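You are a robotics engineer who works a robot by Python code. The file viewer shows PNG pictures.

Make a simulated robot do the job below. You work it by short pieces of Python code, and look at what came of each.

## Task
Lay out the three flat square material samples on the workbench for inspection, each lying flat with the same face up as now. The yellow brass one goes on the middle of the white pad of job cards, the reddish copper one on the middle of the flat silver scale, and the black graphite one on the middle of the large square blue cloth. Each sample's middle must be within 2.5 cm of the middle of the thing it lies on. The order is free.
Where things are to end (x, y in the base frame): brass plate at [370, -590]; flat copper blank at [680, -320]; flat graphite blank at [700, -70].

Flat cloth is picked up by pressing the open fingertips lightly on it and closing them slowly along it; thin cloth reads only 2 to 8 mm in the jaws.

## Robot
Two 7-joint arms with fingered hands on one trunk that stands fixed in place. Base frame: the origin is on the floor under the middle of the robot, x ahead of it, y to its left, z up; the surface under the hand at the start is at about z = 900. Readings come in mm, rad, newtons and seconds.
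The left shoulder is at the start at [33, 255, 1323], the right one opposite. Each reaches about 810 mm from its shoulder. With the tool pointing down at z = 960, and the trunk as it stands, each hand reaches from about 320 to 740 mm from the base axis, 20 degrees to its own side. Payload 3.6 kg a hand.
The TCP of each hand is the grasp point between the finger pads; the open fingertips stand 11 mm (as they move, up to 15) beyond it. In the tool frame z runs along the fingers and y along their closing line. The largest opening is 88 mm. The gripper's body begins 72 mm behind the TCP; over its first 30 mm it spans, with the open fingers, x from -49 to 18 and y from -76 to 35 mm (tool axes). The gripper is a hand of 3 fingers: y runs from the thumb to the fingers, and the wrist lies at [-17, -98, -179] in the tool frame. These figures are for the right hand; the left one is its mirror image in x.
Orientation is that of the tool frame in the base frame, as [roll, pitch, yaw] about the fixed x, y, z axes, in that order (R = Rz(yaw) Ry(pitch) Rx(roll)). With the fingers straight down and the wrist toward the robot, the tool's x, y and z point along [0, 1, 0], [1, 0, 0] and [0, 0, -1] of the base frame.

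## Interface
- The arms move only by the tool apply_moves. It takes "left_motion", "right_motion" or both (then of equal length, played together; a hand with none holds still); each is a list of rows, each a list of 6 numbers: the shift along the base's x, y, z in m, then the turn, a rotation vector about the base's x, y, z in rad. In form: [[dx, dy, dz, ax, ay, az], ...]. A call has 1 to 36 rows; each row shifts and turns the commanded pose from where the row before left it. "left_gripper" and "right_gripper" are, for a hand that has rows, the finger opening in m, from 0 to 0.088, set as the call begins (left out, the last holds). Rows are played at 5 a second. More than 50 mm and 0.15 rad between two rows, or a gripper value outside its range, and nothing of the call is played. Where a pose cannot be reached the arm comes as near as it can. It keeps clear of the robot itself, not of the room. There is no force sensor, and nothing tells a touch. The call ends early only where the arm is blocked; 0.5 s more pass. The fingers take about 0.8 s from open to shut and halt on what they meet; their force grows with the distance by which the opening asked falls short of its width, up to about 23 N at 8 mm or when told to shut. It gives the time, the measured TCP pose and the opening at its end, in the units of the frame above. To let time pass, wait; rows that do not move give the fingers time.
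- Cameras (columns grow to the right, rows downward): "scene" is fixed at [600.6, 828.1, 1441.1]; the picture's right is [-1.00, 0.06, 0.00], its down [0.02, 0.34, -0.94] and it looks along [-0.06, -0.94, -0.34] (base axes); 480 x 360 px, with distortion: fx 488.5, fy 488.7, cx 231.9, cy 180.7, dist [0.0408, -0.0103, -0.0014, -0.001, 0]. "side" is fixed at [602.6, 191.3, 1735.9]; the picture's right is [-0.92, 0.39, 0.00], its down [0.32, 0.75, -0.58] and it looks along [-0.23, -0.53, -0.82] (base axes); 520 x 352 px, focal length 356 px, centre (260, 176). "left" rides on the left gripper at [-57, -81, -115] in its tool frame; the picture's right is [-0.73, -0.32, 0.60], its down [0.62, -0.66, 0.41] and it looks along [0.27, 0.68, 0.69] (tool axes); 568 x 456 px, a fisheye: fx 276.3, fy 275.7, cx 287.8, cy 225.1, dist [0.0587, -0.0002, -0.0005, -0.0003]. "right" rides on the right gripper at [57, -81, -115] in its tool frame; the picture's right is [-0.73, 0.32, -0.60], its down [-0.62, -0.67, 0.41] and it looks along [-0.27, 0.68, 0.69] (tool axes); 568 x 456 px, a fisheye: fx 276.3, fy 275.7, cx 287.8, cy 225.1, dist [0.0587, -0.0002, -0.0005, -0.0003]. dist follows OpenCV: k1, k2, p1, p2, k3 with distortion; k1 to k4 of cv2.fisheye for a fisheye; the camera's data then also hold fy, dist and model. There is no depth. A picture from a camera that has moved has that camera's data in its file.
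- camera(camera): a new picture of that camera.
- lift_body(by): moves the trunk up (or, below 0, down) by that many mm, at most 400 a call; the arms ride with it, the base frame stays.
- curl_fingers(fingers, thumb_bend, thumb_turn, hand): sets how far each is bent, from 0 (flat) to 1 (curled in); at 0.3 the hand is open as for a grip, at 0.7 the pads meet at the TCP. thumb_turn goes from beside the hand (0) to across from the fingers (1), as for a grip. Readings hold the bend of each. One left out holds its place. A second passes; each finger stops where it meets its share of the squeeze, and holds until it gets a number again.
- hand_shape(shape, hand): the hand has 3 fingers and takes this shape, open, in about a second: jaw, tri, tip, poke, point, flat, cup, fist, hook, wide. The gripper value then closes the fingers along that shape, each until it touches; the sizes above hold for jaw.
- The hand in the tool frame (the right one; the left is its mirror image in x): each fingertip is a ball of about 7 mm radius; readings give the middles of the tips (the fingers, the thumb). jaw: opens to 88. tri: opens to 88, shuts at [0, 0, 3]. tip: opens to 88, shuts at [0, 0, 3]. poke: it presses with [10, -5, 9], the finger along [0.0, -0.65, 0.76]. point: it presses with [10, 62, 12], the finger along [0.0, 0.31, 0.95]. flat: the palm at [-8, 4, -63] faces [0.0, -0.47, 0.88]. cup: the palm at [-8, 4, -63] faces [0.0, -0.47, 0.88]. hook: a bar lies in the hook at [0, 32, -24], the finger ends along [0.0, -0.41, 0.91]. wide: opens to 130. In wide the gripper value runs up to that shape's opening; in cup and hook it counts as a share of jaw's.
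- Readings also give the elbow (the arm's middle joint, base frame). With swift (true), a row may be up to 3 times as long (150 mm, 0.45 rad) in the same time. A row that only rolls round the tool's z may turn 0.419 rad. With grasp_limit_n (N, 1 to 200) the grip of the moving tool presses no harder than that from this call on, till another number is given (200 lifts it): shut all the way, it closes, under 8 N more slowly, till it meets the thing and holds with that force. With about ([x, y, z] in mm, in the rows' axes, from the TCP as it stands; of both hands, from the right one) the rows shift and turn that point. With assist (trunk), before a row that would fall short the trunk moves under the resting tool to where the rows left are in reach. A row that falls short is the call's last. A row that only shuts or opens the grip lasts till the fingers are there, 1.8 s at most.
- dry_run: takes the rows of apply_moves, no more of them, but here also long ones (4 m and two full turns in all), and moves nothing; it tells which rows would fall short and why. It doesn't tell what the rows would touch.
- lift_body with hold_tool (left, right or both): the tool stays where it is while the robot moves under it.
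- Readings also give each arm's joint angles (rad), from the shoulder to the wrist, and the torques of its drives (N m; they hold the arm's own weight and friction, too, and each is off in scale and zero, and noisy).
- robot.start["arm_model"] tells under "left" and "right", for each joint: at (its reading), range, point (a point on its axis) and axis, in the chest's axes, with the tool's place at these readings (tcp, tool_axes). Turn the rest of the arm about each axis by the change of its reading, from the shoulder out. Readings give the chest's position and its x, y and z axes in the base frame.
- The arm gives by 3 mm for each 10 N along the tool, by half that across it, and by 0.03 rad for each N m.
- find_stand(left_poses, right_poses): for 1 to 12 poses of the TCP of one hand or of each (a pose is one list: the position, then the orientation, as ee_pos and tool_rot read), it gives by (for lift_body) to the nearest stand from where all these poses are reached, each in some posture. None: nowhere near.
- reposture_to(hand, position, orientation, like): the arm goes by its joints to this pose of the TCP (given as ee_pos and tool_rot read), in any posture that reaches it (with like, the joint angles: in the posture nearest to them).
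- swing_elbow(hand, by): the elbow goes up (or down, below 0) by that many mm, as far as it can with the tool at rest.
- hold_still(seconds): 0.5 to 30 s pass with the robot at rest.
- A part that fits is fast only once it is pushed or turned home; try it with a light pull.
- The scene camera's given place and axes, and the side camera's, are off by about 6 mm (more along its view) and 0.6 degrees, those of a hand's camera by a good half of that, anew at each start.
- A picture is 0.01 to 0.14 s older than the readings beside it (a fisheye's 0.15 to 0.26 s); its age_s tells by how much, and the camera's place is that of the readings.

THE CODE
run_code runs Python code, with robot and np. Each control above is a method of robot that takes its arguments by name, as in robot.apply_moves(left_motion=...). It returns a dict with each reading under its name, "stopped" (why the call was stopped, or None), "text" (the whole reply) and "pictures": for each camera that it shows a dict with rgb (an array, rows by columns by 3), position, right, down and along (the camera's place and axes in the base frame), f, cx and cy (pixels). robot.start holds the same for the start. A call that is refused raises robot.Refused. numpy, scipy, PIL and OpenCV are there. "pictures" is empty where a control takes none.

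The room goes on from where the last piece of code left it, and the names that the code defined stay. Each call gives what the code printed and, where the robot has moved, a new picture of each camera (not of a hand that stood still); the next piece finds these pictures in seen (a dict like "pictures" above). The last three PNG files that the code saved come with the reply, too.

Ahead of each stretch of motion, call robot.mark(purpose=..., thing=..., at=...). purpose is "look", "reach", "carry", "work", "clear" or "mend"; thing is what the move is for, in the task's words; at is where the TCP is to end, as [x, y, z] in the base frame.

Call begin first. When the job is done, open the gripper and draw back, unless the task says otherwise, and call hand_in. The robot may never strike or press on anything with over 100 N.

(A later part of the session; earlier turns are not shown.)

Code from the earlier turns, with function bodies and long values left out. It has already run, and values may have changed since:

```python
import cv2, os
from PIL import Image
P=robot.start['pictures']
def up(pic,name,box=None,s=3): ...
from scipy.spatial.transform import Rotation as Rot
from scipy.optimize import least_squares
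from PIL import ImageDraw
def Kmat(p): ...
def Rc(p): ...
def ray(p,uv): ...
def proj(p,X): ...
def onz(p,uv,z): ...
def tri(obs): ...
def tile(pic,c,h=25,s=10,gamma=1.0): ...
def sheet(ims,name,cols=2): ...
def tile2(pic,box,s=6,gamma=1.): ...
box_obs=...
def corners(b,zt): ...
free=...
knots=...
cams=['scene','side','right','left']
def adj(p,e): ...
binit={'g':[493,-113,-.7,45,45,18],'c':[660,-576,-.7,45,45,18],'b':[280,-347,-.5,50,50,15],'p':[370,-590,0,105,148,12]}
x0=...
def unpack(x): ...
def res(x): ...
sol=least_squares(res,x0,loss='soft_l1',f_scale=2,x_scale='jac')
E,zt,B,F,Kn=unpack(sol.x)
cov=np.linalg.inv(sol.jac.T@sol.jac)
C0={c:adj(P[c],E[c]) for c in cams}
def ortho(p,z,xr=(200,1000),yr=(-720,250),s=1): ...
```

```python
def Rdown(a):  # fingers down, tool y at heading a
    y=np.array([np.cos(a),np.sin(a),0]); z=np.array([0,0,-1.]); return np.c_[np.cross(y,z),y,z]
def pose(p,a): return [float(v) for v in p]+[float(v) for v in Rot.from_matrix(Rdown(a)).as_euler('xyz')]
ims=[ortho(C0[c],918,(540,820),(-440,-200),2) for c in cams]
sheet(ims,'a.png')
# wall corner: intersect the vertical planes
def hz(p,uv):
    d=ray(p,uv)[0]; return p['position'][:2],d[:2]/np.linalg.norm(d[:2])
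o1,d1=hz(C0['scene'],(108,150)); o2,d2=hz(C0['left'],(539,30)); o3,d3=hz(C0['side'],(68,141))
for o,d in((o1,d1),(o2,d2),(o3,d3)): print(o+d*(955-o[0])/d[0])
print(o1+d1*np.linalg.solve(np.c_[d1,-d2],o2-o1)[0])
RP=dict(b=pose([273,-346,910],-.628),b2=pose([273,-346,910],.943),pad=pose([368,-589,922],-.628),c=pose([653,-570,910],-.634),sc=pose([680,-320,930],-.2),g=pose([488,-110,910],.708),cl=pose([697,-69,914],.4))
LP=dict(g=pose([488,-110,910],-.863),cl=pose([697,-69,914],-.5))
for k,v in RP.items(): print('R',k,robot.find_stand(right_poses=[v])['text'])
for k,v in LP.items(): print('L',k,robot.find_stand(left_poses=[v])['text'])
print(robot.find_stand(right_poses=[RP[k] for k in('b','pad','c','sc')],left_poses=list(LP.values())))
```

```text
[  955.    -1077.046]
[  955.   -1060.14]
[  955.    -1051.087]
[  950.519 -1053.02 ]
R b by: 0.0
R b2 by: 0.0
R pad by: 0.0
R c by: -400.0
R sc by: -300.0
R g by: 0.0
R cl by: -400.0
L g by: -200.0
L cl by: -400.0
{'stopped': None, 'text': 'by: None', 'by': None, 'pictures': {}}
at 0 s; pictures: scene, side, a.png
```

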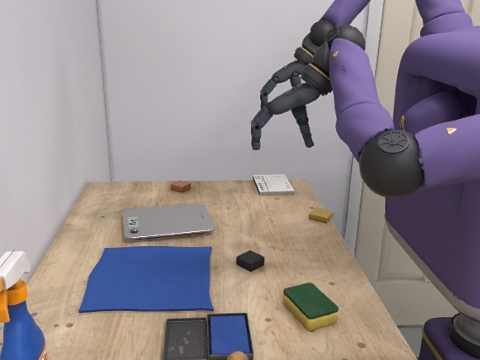

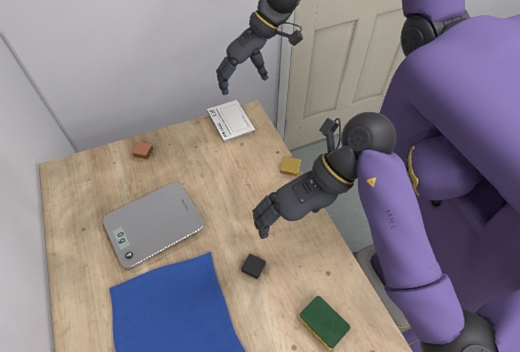

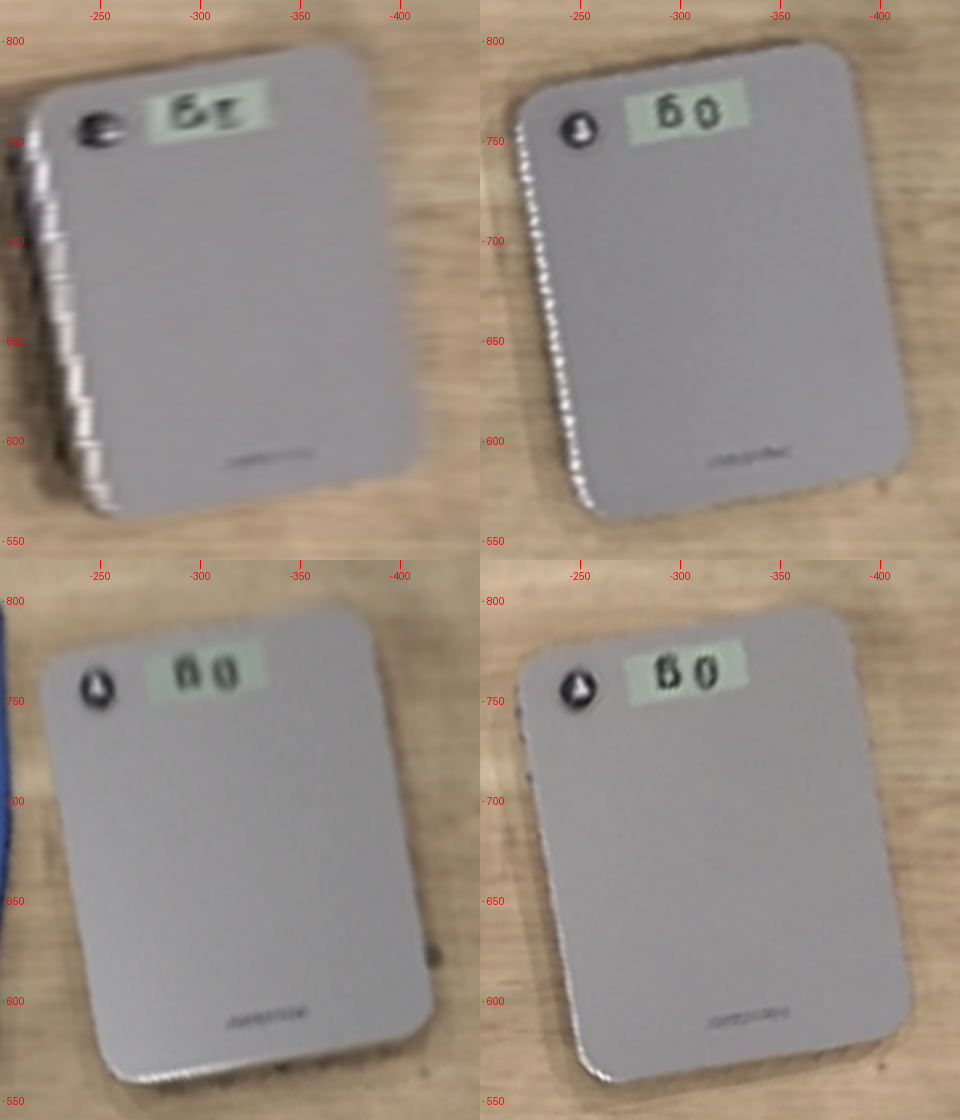

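```python
AM=robot.start['arm_model']
def fk(h,q,cp,ca):
    m=AM[h]; R=np.eye(3); t=np.zeros(3); pts=[]
    for i in range(7):
        p=np.array(m['point'][i]); a=np.array(m['axis'][i]); a=a/np.linalg.norm(a)
        pts.append(R@p+t)
        Ri=Rot.from_rotvec(a*(q[i]-m['at'][i])).as_matrix()
        t=t+R@(p-Ri@p); R=R@Ri
    A=np.array(ca).T
    return A@(R@np.array(m['tcp'])+t)+cp, A@R@np.array(m['tool_axes']).T, np.array(pts)@A.T+cp
S=robot.start
for h in('left','right'):
    p,R,pts=fk(h,S[h+'_joint angles'],np.array(S['chest position']),S['chest axes']); print(p,R,pts,sep='\n')
    print(np.linalg.norm(pts[3]-pts[1]),np.linalg.norm(pts[5]-pts[3]), R.T@(pts[5]-p),R.T@(pts[6]-p))
for z in (910,1000,1100,1200):
    print(z,[(x,robot.find_stand(right_poses=[pose([x,-240,z],0)])['by']) for x in range(620,900,20)])
```

```text
[ 437.127  -61.527 1192.018]
[[-0.001  1.     0.002]
 [ 1.     0.001  0.001]
 [ 0.001  0.002 -1.   ]]
[[  33.607  186.599 1323.726]
 [  33.603  254.599 1323.715]
 [ 122.302  249.683 1294.295]
 [ 332.139  212.26  1238.347]
 [ 353.186  125.807 1276.11 ]
 [ 338.928  -45.01  1370.758]
 [ 372.188  -45.014 1326.947]]
313.37491360253506 289.42474144839747 [  16.824  -97.807 -178.924] [  16.733  -64.639 -135.044]
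[ 374.209 -426.965 1187.17 ]
[[-0.001  1.     0.004]
 [ 1.     0.001 -0.001]
 [-0.001  0.004 -1.   ]]
[[  33.625 -186.601 1323.741]
 [  33.629 -254.601 1323.752]
 [  38.75  -305.887 1401.861]
 [  75.928 -436.97  1575.091]
 [ 151.597 -452.397 1516.93 ]
 [ 275.758 -443.617 1365.701]
 [ 309.015 -443.667 1321.984]]
313.39900481778494 289.51730721121305 [ -16.733  -97.837 -178.849] [ -16.776  -64.737 -135.018]
910 [(620, -200.0), (640, -200.0), (660, -200.0), (680, -300.0), (700, -300.0), (720, -400.0), (740, -400.0), (760, -400.0), (780, -400.0), (800, -400.0), (820, None), (840, None), (860, None), (880, None)]
1000 [(620, -100.0), (640, -200.0), (660, -200.0), (680, -300.0), (700, -300.0), (720, -300.0), (740, -300.0), (760, -300.0), (780, None), (800, None), (820, None), (840, None), (860, None), (880, None)]
1100 [(620, -100.0), (640, -200.0), (660, -200.0), (680, -200.0), (700, -200.0), (720, -200.0), (740, None), (760, None), (780, None), (800, None), (820, None), (840, None), (860, None), (880, None)]
1200 [(620, 0.0), (640, 0.0), (660, 0.0), (680, 0.0), (700, 0.0), (720, None), (740, None), (760, None), (780, None), (800, None), (820, None), (840, None), (860, None), (880, None)]
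at 0 s; pictures: scene, side
```

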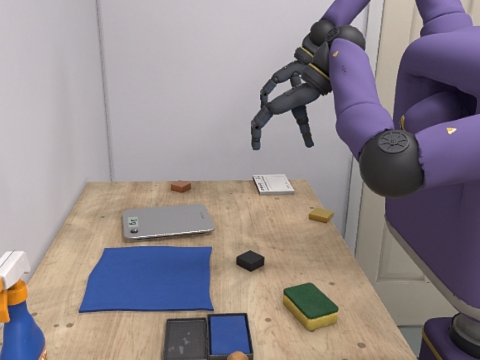

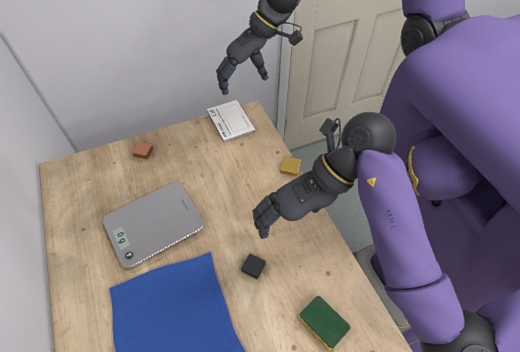

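```python
tile2(P['scene'],(300,0,480,360),4,gamma=.7).save('a.png')
tile2(P['side'],(290,0,520,352),4,gamma=.7).save('b.png')
sheet([tile2(P['right'],(0,300,200,456),4,gamma=.5),tile2(P['left'],(368,300,568,456),4,gamma=.5)],'c.png')
```

```text
at 0 s; pictures: a.png, b.png, c.png
```

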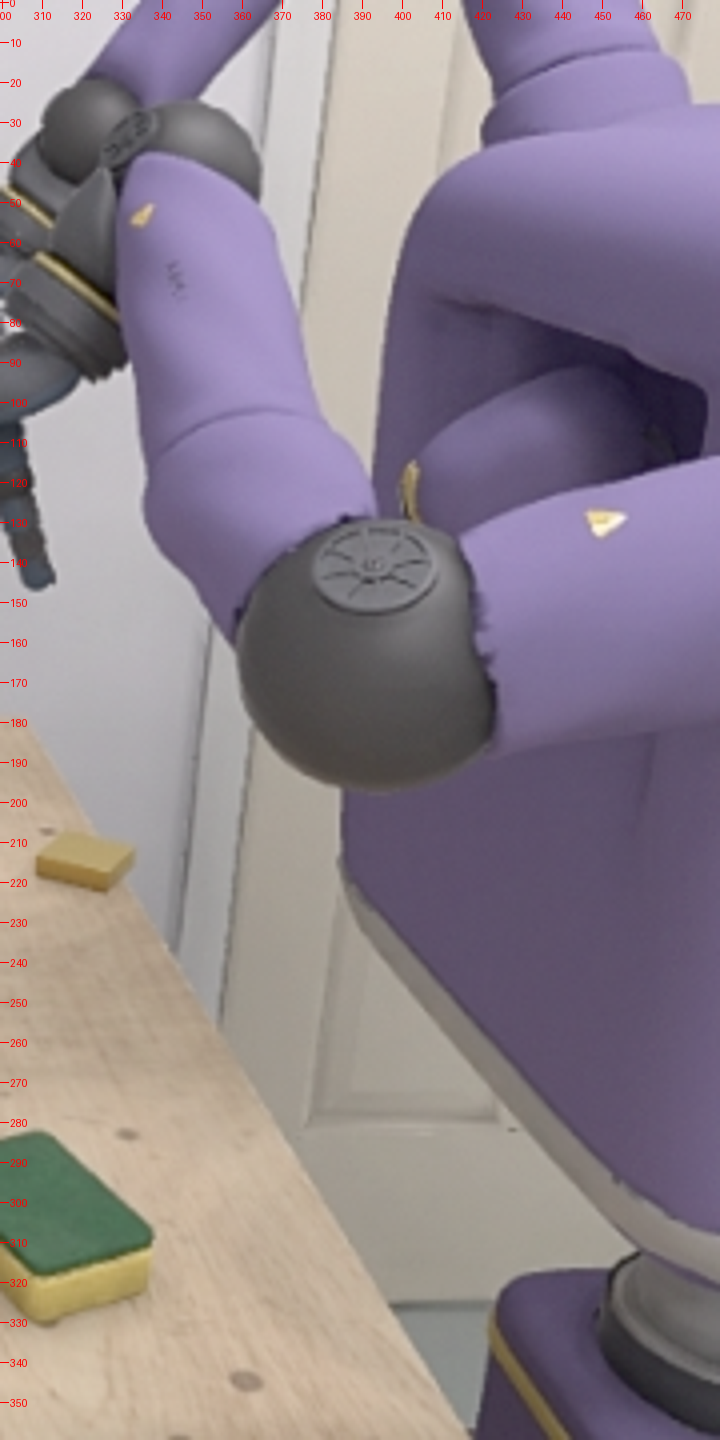

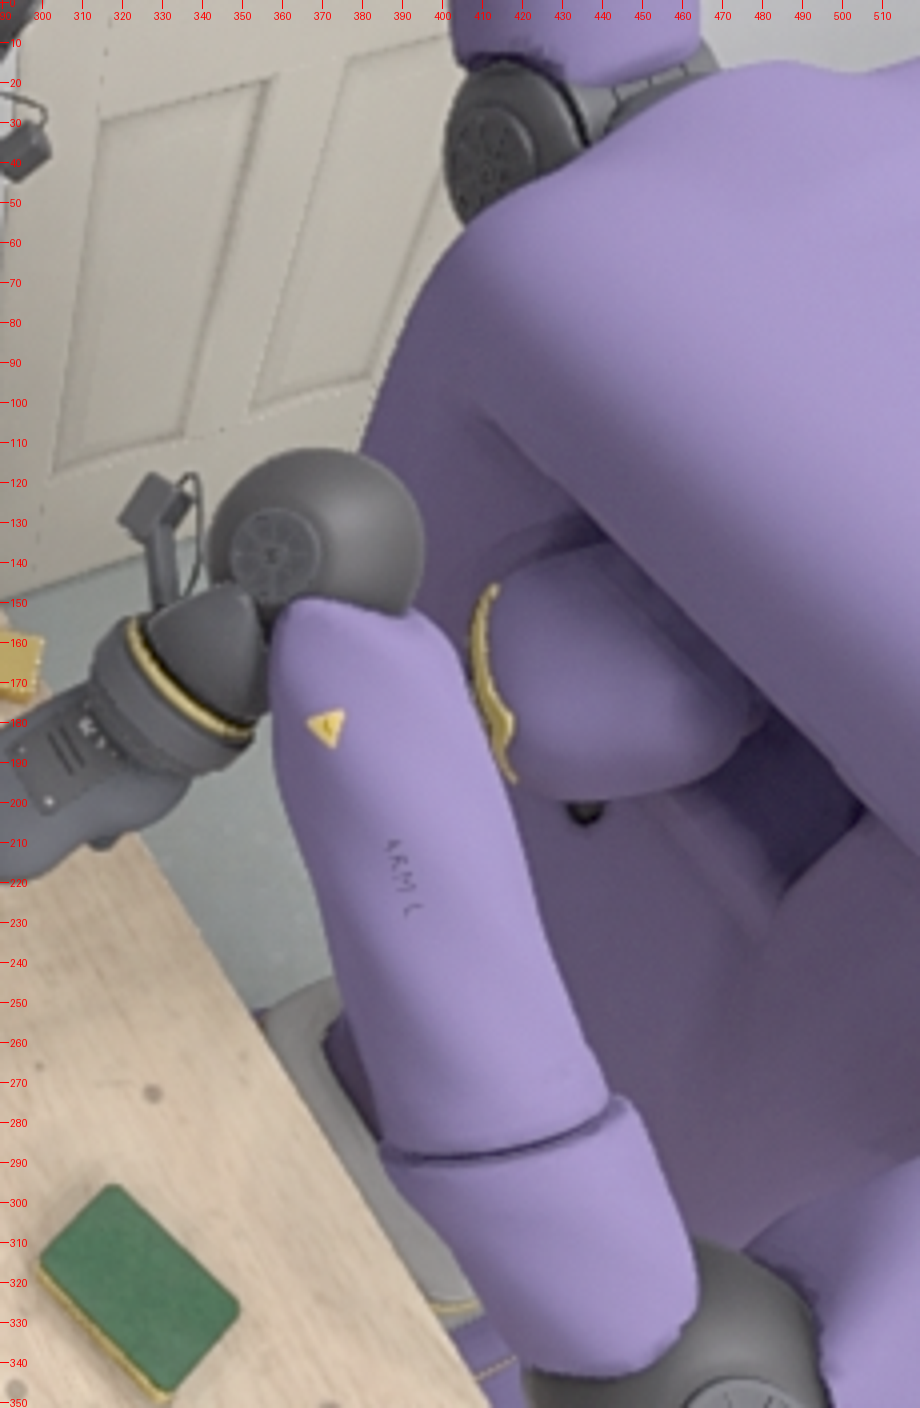

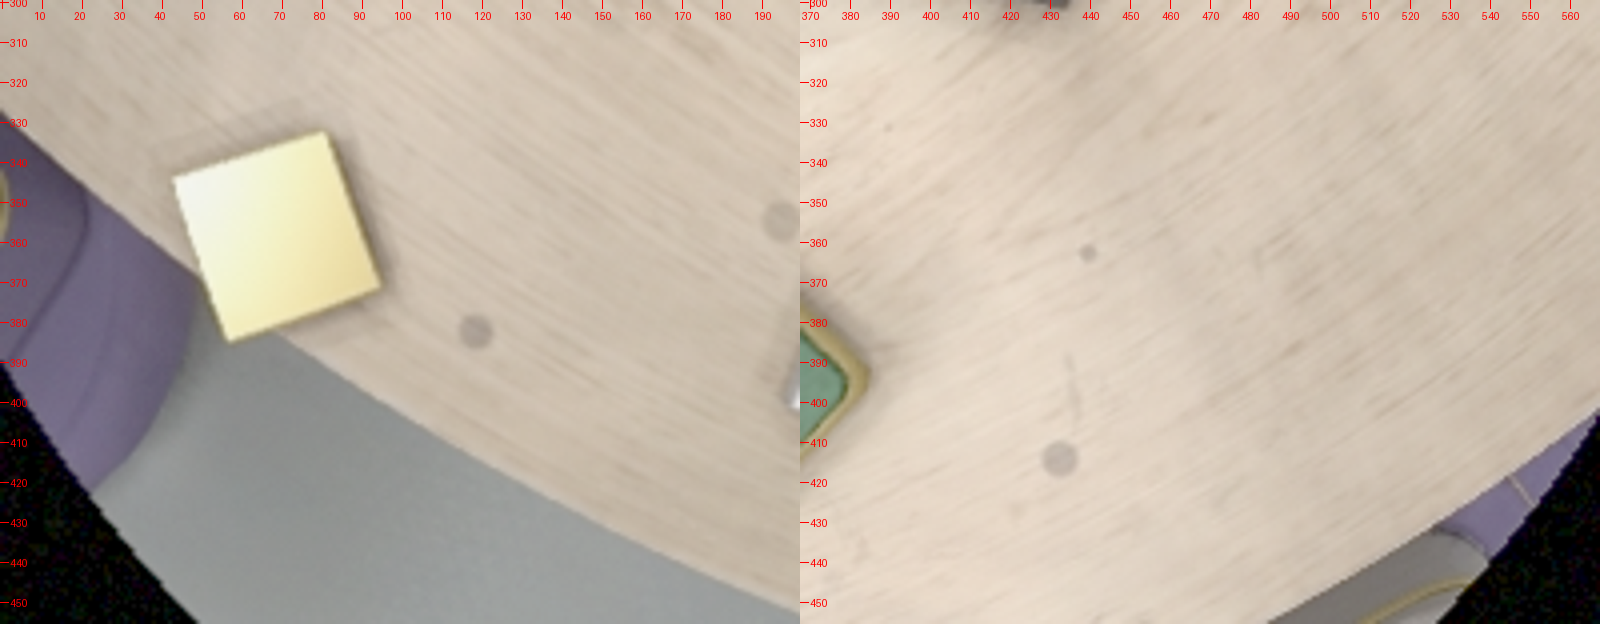

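```python
from scipy.interpolate import CubicSpline, PchipInterpolator
last=robot.start
def cur(h): return np.array(last[h+'_ee_pos'],float), Rot.from_euler('xyz',last[h+'_tool_rot'])
def bez(ctrl,n=300):
    from scipy.special import comb
    c=np.array(ctrl,float); k=len(c)-1; t=np.linspace(0,1,n)[:,None]
    return sum(comb(k,i)*t**i*(1-t)**(k-i)*c[i] for i in range(k+1))
def path(p0,R0,ctrl,R1,n,rot=(0,1),ease=1.5):
    c=bez([p0]+list(ctrl)); L=np.r_[0,np.cumsum(np.linalg.norm(np.diff(c,axis=0),axis=1))]
    t=np.linspace(0,1,n+1); s=t**ease/(t**ease+(1-t)**ease)
    pts=np.c_[[np.interp(s*L[-1],L,c[:,i]) for i in range(3)]].T
    w=(R1*R0.inv()).as_rotvec(); u=np.clip((t-rot[0])/(rot[1]-rot[0]),0,1); u=u*u*(3-2*u)
    rows=np.c_[np.diff(pts,axis=0)/1000,np.diff(u)[:,None]*w]
    return rows
def RD(a): return Rot.from_matrix(Rdown(a))
def mx(rows): return np.linalg.norm(rows[:,:3],axis=1).max()*1000,np.linalg.norm(rows[:,3:],axis=1).max()
def show(r,hs=('right',)):
    print('t',r['t'],'stopped',r['stopped'],'chest',r['chest position'],r['chest axes'][0])
    for h in hs:
        print(h,r[h+'_ee_pos'],r[h+'_tool_rot'],'open',r[h+'_opening'],'tips',r[h+'_fingertips'],'\n  q',r[h+'_joint angles'],'elbow',r[h+'_elbow'],'tq',r[h+'_joint torques'])
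p0,R0=cur('right')
for a,a2 in((-.628,0),(.943,0)):
    r1=path(p0,R0,[[273,-346,1060],[273,-346,970]],RD(a),14)
    r2=path(np.array([273,-346,970]),RD(a),[[273,-346,916]],RD(a),3)
    r3=path(np.array([273,-346,916]),RD(a),[[273,-346,1000],[368,-589,1010],[368,-589,928]],RD(a2),16,rot=(.1,.9))
    print(mx(r1),mx(r3))
    d=robot.dry_run(right_motion=np.r_[r1,r2,r3].tolist()); print(a,d['text'])
```

```text
(np.float64(27.487337088384177), np.float64(0.06685087492757066)) (np.float64(29.33100925033224), np.float64(0.07299484252929689))
-0.628 right hand would fall short: row 6, 7, 8, 9, 10, 11 (row 6: joint 4 at its end (1 is at the shoulder); short by 24.0 mm and 0.052 rad; another posture of the arm reaches the last pose; with assist the robot looks for a place from which the rows are in reach)
right fingertips at the last pose, as now bent (base frame): [[417.0, -576.0, 927.0], [417.0, -596.0, 927.0], [315.0, -586.0, 929.0]]
(np.float64(27.487337088384177), np.float64(0.10032770235046476)) (np.float64(29.33100925033224), np.float64(0.10960849761962889))
0.943 every row is in reach
right fingertips at the last pose, as now bent (base frame): [[417.0, -576.0, 927.0], [417.0, -596.0, 927.0], [315.0, -586.0, 928.0]]
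at 0 s; pictures: scene, side
```

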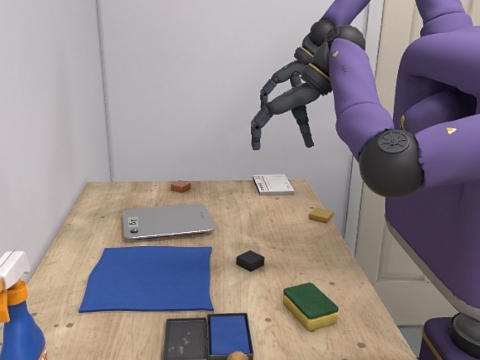

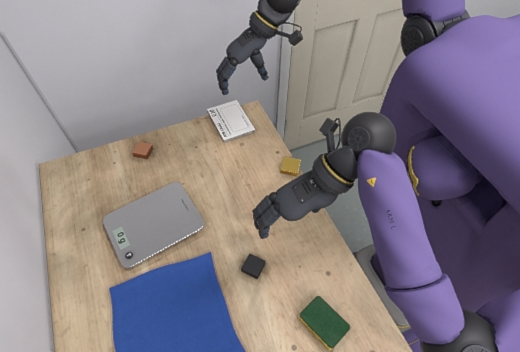

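```python
robot.mark(purpose='reach',thing='brass plate',at=[273,-346,916])
p0,R0=cur('right')
r1=path(p0,R0,[[273,-346,1060],[273,-346,965]],RD(.943),13)
print(mx(r1))
last=robot.apply_moves(right_motion=r1.tolist(),right_gripper=0.074); show(last)
```

```text
(np.float64(30.30169073715071), np.float64(0.10857068707977861))
t 3.7 stopped None chest [16.7, -1.9, 1323.4] [0.9993, 0.0001, -0.0368]
right [271.3, -342.6, 966.5] [-3.14, -0.002, 2.512] open 74.5 tips [[10.4, 43.7, 3.6], [-10.2, 44.0, 4.4], [0.3, -44.9, 3.2]] 
  q [-0.569, 1.89, -0.332, 2.244, 0.726, -0.033, 0.37] elbow [107.1, -554.1, 1380.0] tq [4.65, 7.17, 2.2, 1.24, -0.05, 0.32, 0.03]
at 4 s; pictures: scene, right, side
```

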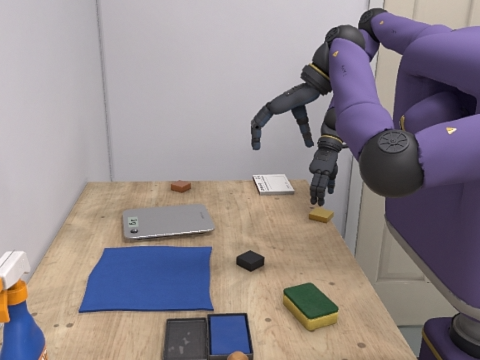

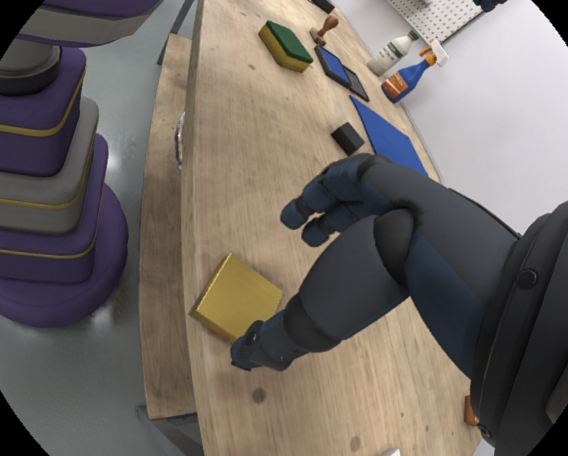

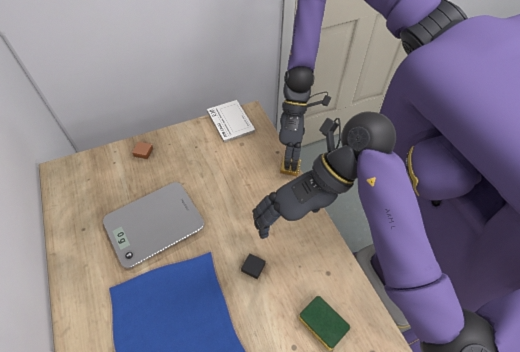

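```python
def overlay(p,X,box,s=8,gamma=1.,extra=None):
    im=tile2(p,box,s,gamma); d=ImageDraw.Draw(im)
    for u,v in proj(p,X):
        x=(u-box[0]+.5)*s;y=(v-box[1]+.5)*s; d.ellipse([x-3,y-3,x+3,y+3],outline='cyan')
    return im
H1=robot.camera(camera='right')['pictures']['right']
h1=adj(H1,E['right'])
print(H1['position'],proj(h1,corners(B['b'],zt)))
overlay(h1,np.r_[corners(B['b'],zt),list(Kn.values())],(170,235,310,415),7,.8).save('a.png')
overlay(h1,np.r_[corners(B['g'],zt),list(Kn.values()),list(F.values())],(170,80,400,260),5,.7).save('b.png')
print(proj(h1,list(Kn.values())))
print(fk('right',last['right_joint angles'],np.array(last['chest position']),last['chest axes'])[0])
```

```text
[ 178.1 -374.9 1081.9] [[257.02  350.312]
 [195.101 310.509]
 [230.034 252.966]
 [281.752 292.003]
 [246.399 351.398]
 [187.909 313.945]
 [221.473 259.453]
 [271.017 296.212]]
[[353.748 442.096]
 [258.421 394.244]
 [326.857 170.833]
 [472.069 292.029]
 [252.102  67.65 ]
 [425.745 427.303]
 [480.439 389.331]]
[ 269.835 -341.373  968.947]
at 4 s; pictures: a.png, b.png
```

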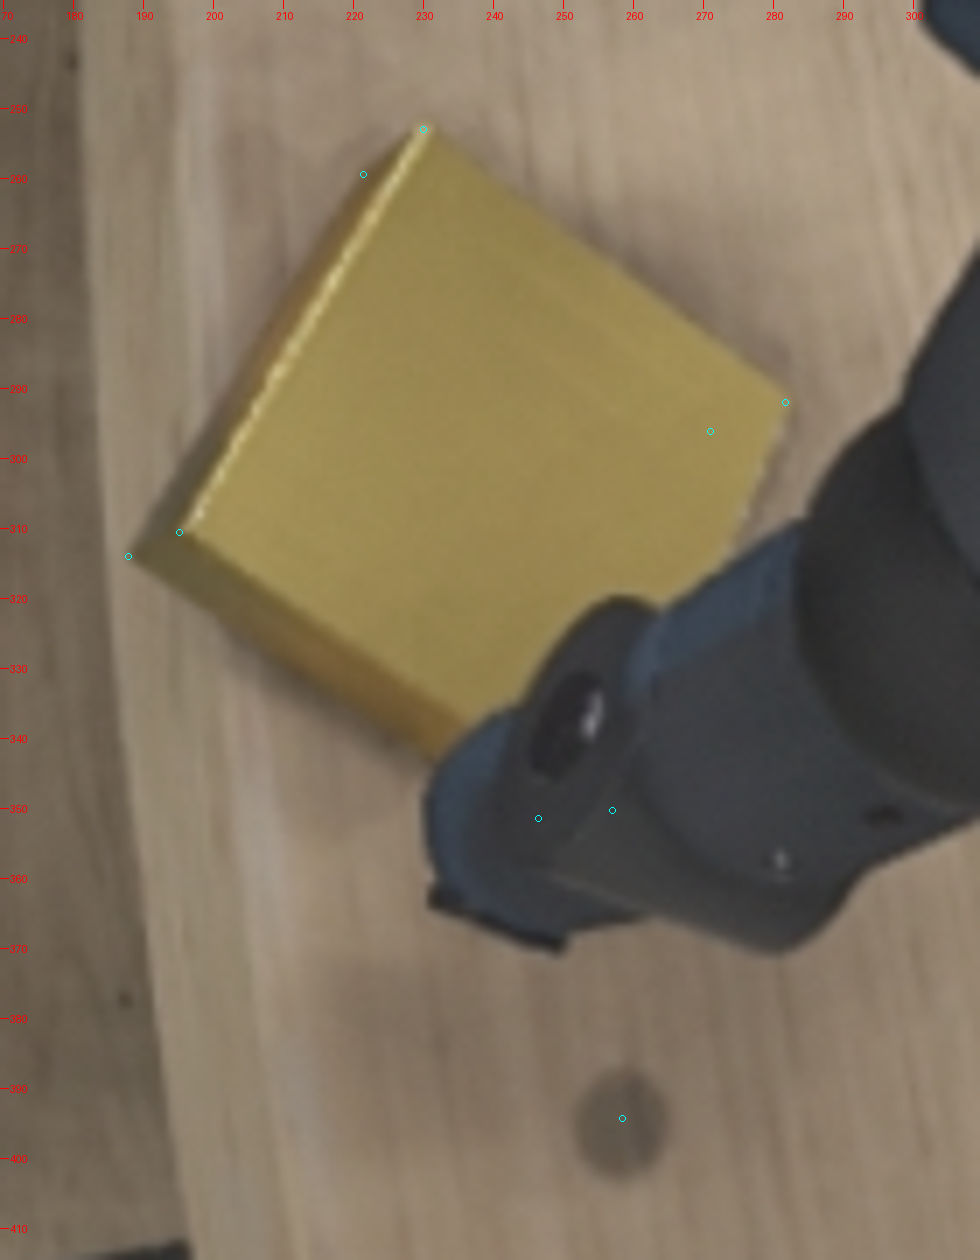

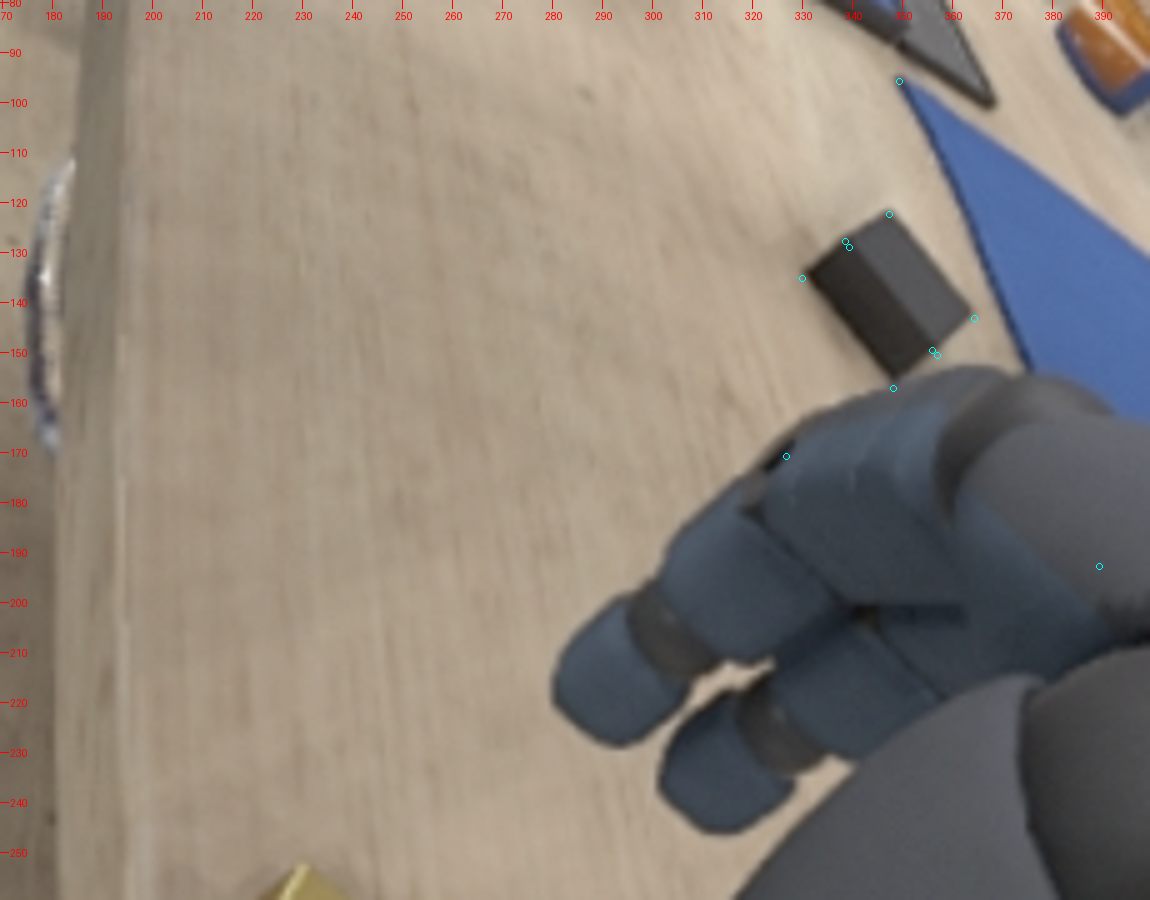

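```python
p0,R0=cur('right')
r=path(p0,R0,[[273.1,-346.4,945],[273.1,-346.4,915.5]],RD(.943),5)
last=robot.apply_moves(right_motion=r.tolist()); show(last)
p,_=cur('right')
if np.linalg.norm(p-[273.1,-346.4,915.5])<3.5 and not last['stopped']:
    last=robot.apply_moves(right_motion=[[0]*6],right_gripper=0.036); show(last)
```

```text
t 5.2 stopped None chest [16.7, -2.0, 1323.4] [0.9993, 0.0, -0.0368]
right [272.5, -347.3, 916.3] [3.138, 0.005, 2.512] open 74.5 tips [[10.4, 43.7, 3.6], [-10.2, 44.0, 4.4], [0.3, -44.9, 3.2]] 
  q [-1.042, 1.78, 0.079, 2.112, 0.674, -0.04, 0.319] elbow [103.8, -558.8, 1328.2] tq [3.98, 4.06, 2.45, 1.46, -0.09, 0.28, 0.02]
t 6.5 stopped None chest [16.8, -1.9, 1323.4] [0.9993, 0.0001, -0.0369]
right [272.7, -347.1, 916.3] [3.139, 0.006, 2.512] open 42.6 tips [[10.0, 30.1, 4.5], [-9.9, 30.1, 3.9], [0.3, -29.9, 3.6]] 
  q [-1.044, 1.78, 0.079, 2.112, 0.674, -0.04, 0.319] elbow [103.8, -558.8, 1328.2] tq [3.88, 4.95, 2.47, 1.46, -0.02, 0.31, 0.03]
at 6 s; pictures: scene, right, side
```

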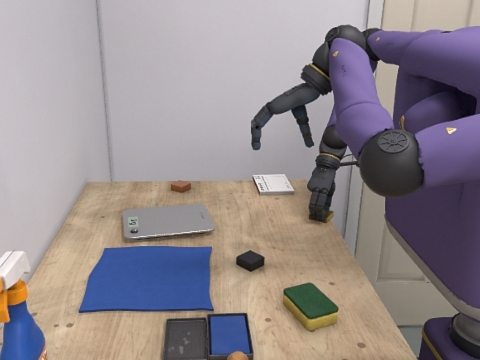

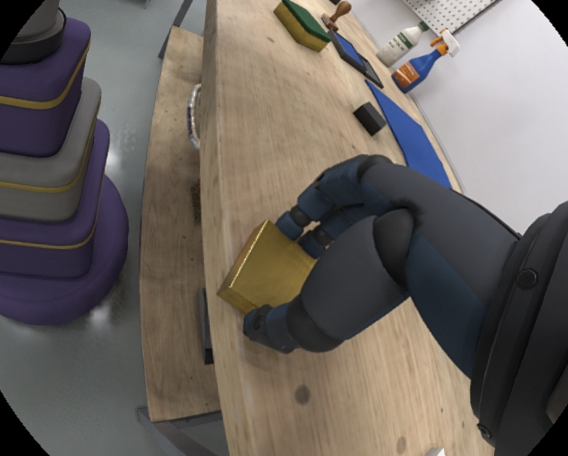

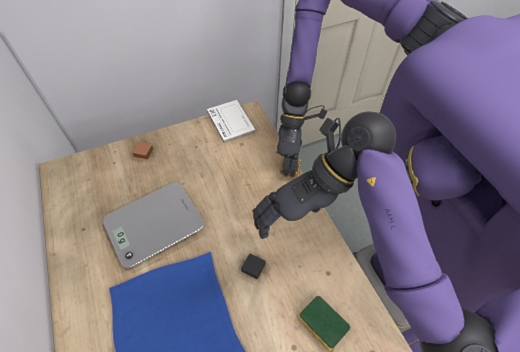

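```python
H2=robot.camera(camera='right')['pictures']['right']; h2=adj(H2,E['right'])
p,R=cur('right')
tips=R.apply(np.array(last['right_fingertips']))+p
print(tips)
overlay(h2,np.r_[corners(B['b'],zt),tips],(205,195,345,365),7,.7).save('a.png')
sc=adj(seen['scene'],E['scene'])
overlay(sc,np.r_[corners(B['b'],zt),tips],(295,180,345,230),14,.7).save('b.png')
```

```text
[[ 282.369 -316.889  911.818]
 [ 298.449 -328.606  912.538]
 [ 254.875 -371.096  912.621]]
at 6 s; pictures: a.png, b.png
```

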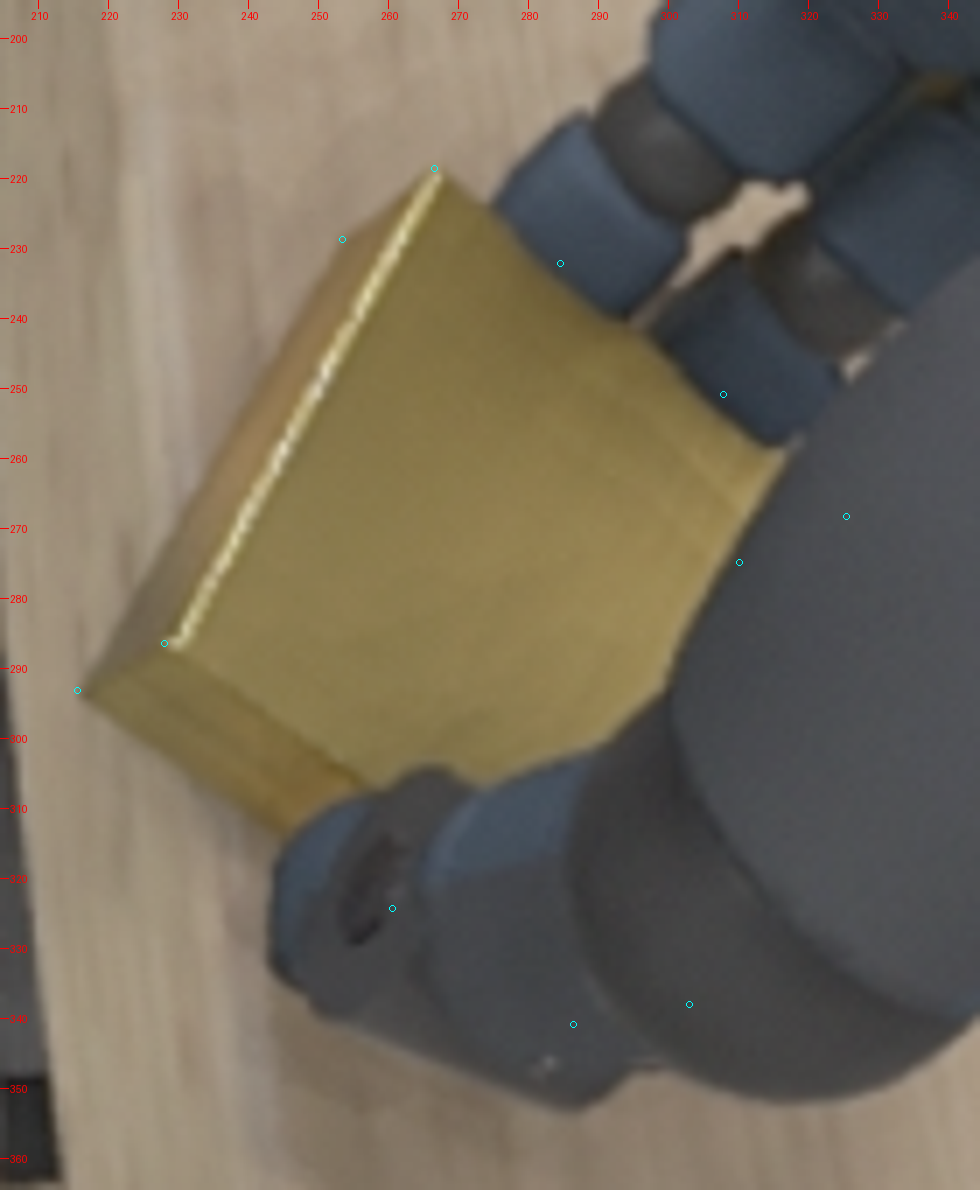

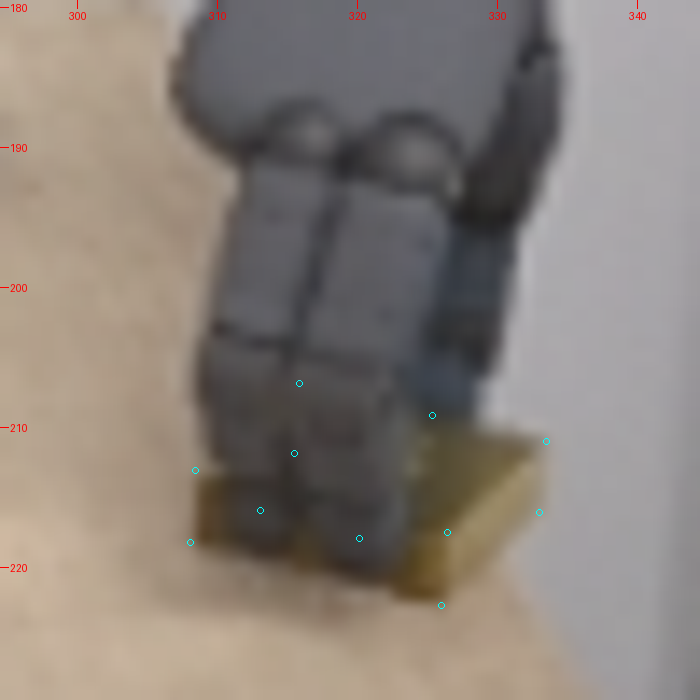

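```python
robot.mark(purpose='carry',thing='brass plate',at=[368,-589,928])
p0,R0=cur('right')
r=path(p0,R0,[[275,-347,985],[368,-589,1000],[368.5,-589,940]],RD(.036),16,rot=(.12,.92),ease=1.7)
print(mx(r),r[:3])
last=robot.apply_moves(right_motion=r.tolist()); show(last)
H3=robot.camera(camera='right')['pictures']['right']; h3=adj(H3,E['right'])
p2,R2=p0,R0
loc_b=R2.inv().apply(corners(B['b'],zt)-p2)
p,R=cur('right'); Xb=R.apply(loc_b)+p; print(Xb.mean(0),Xb[4:,2])
overlay(h3,np.r_[Xb,corners(B['p'],zt)],(120,120,440,456),4,.8).save('a.png')
```

```text
(np.float64(31.32430172776489), np.float64(0.10578230378220732)) [[ 0.    -0.     0.003  0.     0.    -0.   ]
 [ 0.001 -0.002  0.007  0.     0.    -0.   ]
 [ 0.003 -0.006  0.01   0.     0.    -0.018]]
t 10.7 stopped None chest [16.1, -2.2, 1323.3] [0.9993, 0.0001, -0.0371]
right [370.3, -587.8, 938.4] [3.14, 0.0, 1.607] open 42.2 tips [[10.0, 30.1, 4.5], [-10.1, 31.5, 3.4], [0.3, -29.9, 3.6]] 
  q [-0.77, 1.845, -0.215, 1.553, 0.993, 0.127, 0.817] elbow [104.9, -555.6, 1358.4] tq [6.49, 9.3, 2.4, -1.4, 0.08, 0.43, 0.0]
[ 371.023 -587.611  929.904] [922.294 922.597 922.547 922.244]
at 11 s; pictures: scene, right, side, a.png
```

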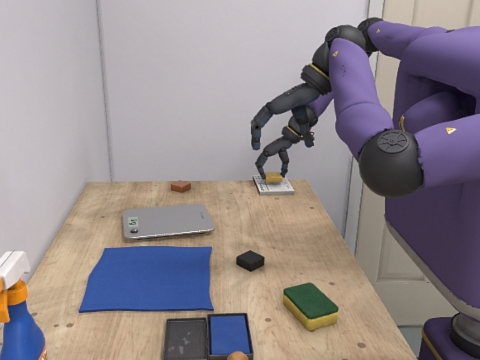

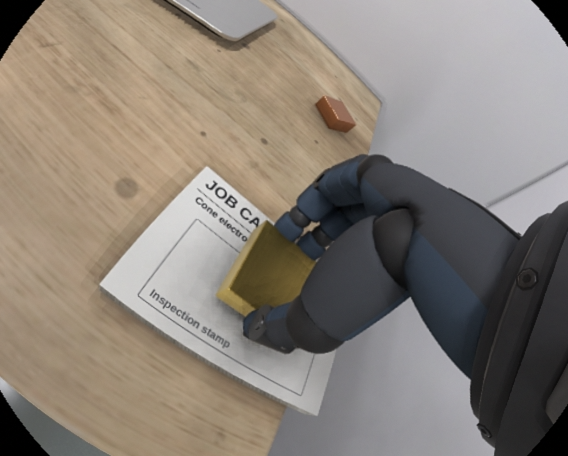

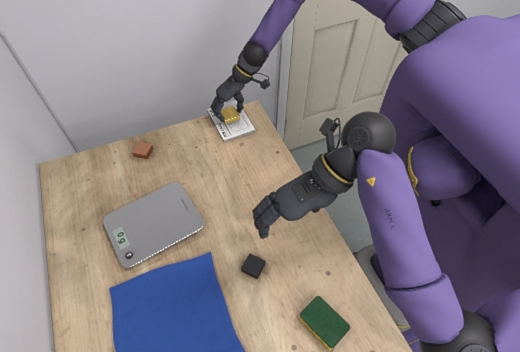

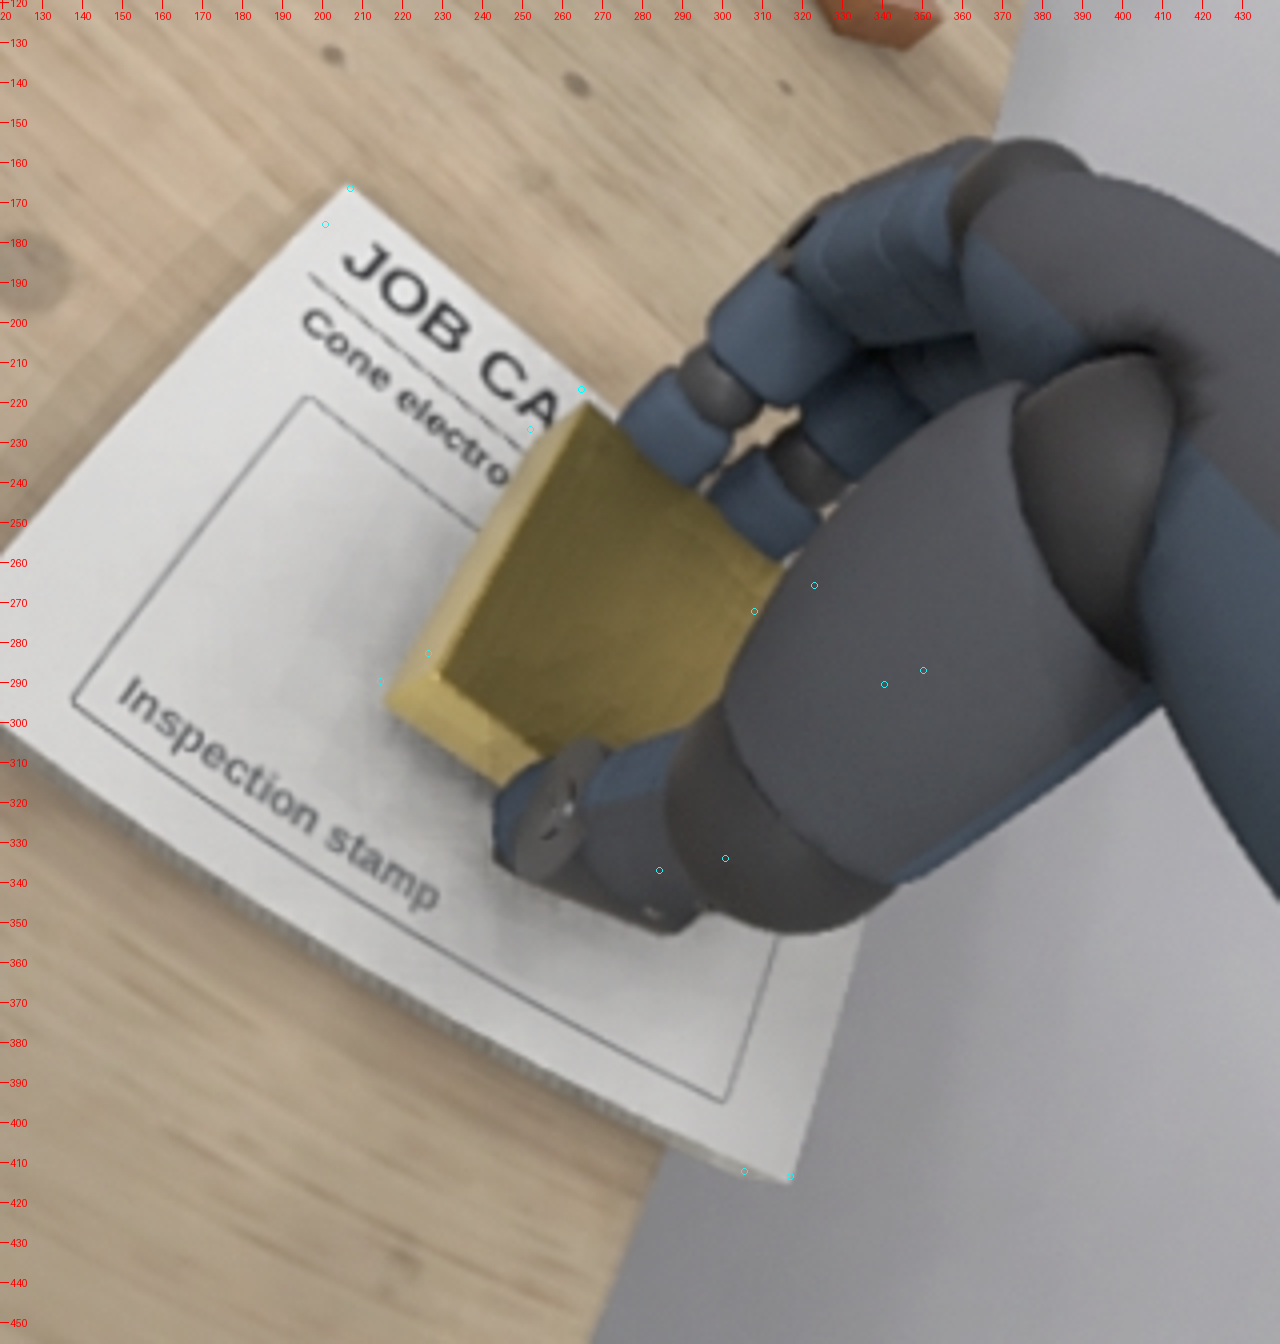

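```python
p0,R0=cur('right')
r=path(p0,R0,[[368.7,-588.8,927.2]],RD(.036),3)
last=robot.apply_moves(right_motion=r.tolist()); show(last)
robot.mark(purpose='clear',thing='brass plate',at=[369,-589,927])
last=robot.apply_moves(right_motion=[[0]*6],right_gripper=0.068); show(last)
for z in (1300,1250,1200,1150,1100,1060,1020,980,940,900,860):
    lo,hi=600,900;by=None
    for i in range(7):
        m=(lo+hi)/2; b=robot.find_stand(right_poses=[pose([m,-240,z],0)])['by']
        if b is None: hi=m
        else: lo=m;by=b
    print(z,round(lo),by,'wrist',round(lo-98),z+179)
```

```text
t 11.7 stopped None chest [16.0, -2.2, 1323.3] [0.9993, 0.0001, -0.0371]
right [366.5, -589.3, 929.6] [3.139, 0.0, 1.609] open 42.2 tips [[10.0, 30.1, 4.5], [-10.1, 31.5, 3.4], [0.3, -29.9, 3.6]] 
  q [-0.853, 1.82, -0.136, 1.525, 0.983, 0.133, 0.808] elbow [110.6, -558.1, 1347.2] tq [5.82, 9.08, 2.43, -1.56, 0.05, 0.42, 0.1]
t 12.7 stopped None chest [15.9, -1.9, 1323.3] [0.9993, 0.0001, -0.037]
right [367.1, -589.1, 928.3] [-3.141, 0.0, 1.607] open 71.0 tips [[10.4, 42.0, 4.3], [-9.7, 41.7, 4.1], [0.1, -44.9, 3.4]] 
  q [-0.866, 1.824, -0.127, 1.522, 0.984, 0.134, 0.81] elbow [112.7, -561.7, 1347.9] tq [5.4, 7.39, 2.01, -1.17, 0.01, 0.25, 0.02]
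1300 691 100.0 wrist 593 1479
1250 694 0.0 wrist 596 1429
1200 701 0.0 wrist 603 1379
1150 712 -100.0 wrist 614 1329
1100 729 -200.0 wrist 631 1279
1060 748 -300.0 wrist 650 1239
1020 762 -300.0 wrist 664 1199
980 783 -400.0 wrist 685 1159
940 802 -400.0 wrist 704 1119
900 813 -400.0 wrist 715 1079
860 825 -400.0 wrist 727 1039
at 13 s; pictures: scene, right, side
```

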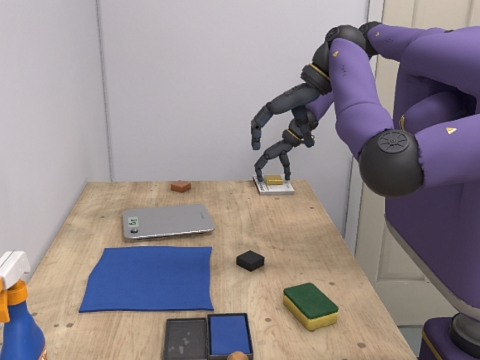

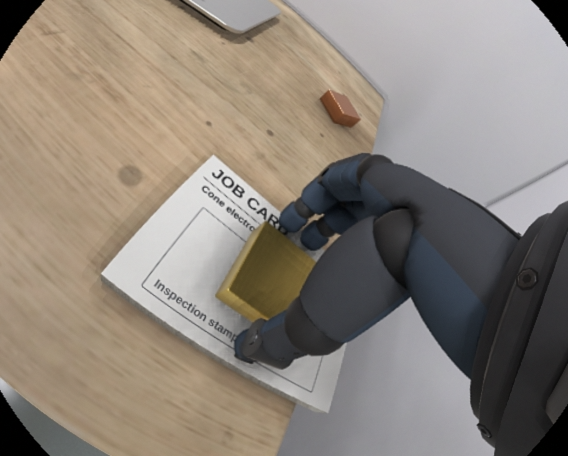

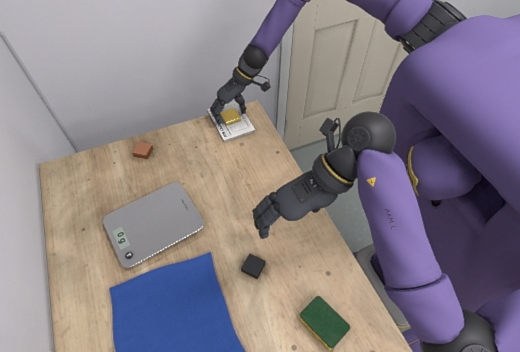

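```python
print('stamp',tri([(C0['left'],(213,365)),(C0['scene'],(237,361))]))
p0,R0=cur('right'); l0,L0=cur('left')
rr=path(p0,R0,[[367,-589,1000],[440,-583,1005],[545,-575,1000]],RD(-.45),12,rot=(.25,1))
rl=path(l0,L0,[[430,190,1240]],RD(0),12)
print(mx(rr),mx(rl))
print(robot.dry_run(right_motion=rr.tolist(),left_motion=rl.tolist())['text'])
```

```text
stamp (array([546.602, 267.904, 963.111]), [array([-0.1, -0.5]), array([0.6, 0.2])])
(np.float64(26.9477693809463), np.float64(0.08070053127462079)) (np.float64(31.841747577649798), np.float64(0.0005703839577206417))
every row is in reach
left fingertips at the last pose, as now bent (base frame): [[480.0, 180.0, 1238.0], [480.0, 200.0, 1238.0], [378.0, 190.0, 1240.0]]
right fingertips at the last pose, as now bent (base frame): [[587.0, -585.0, 996.0], [579.0, -603.0, 996.0], [505.0, -557.0, 997.0]]
at 13 s; pictures: scene, side
```

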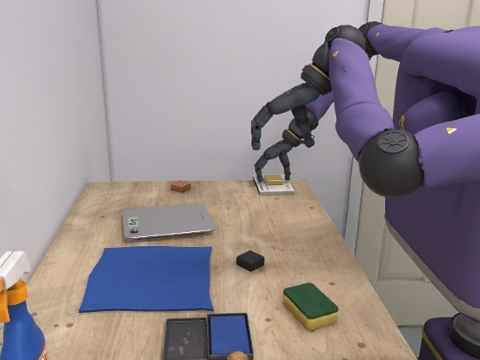

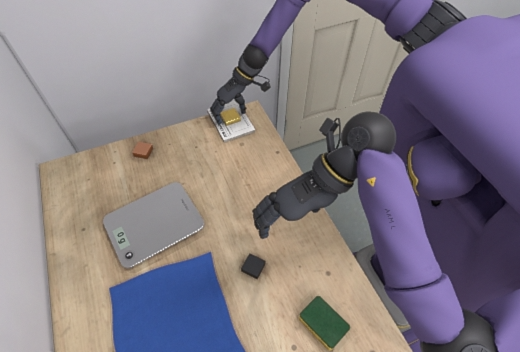

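```python
robot.mark(purpose='reach',thing='flat copper blank',at=[653,-570,914])
last=robot.apply_moves(right_motion=rr.tolist(),left_motion=rl.tolist()); show(last,('right','left'))
```

```text
t 16.4 stopped None chest [16.1, -0.3, 1323.2] [0.9993, 0.0, -0.0371]
right [544.0, -574.1, 1003.1] [-3.141, 0.0, 1.122] open 69.5 tips [[10.4, 42.0, 4.3], [-9.7, 41.7, 4.1], [0.2, -43.0, 3.3]] 
  q [-1.155, 2.557, -0.209, 1.227, 1.368, 0.096, 1.635] elbow [281.6, -433.4, 1394.0] tq [11.84, 3.75, -0.03, -3.18, 0.03, 0.05, 0.06]
left [429.3, 190.2, 1241.2] [-3.141, -0.002, 1.571] open 87.6 tips [[-10.4, 50.9, 2.6], [9.8, 51.7, 3.2], [-0.6, -51.3, 0.7]] 
  q [1.6, 0.862, -1.196, 2.246, 1.161, -1.712, 1.274] elbow [256.9, 474.2, 1331.9] tq [11.12, -1.47, 4.62, -0.65, -0.43, 0.18, -0.05]
at 16 s; pictures: scene, right, left, side
```

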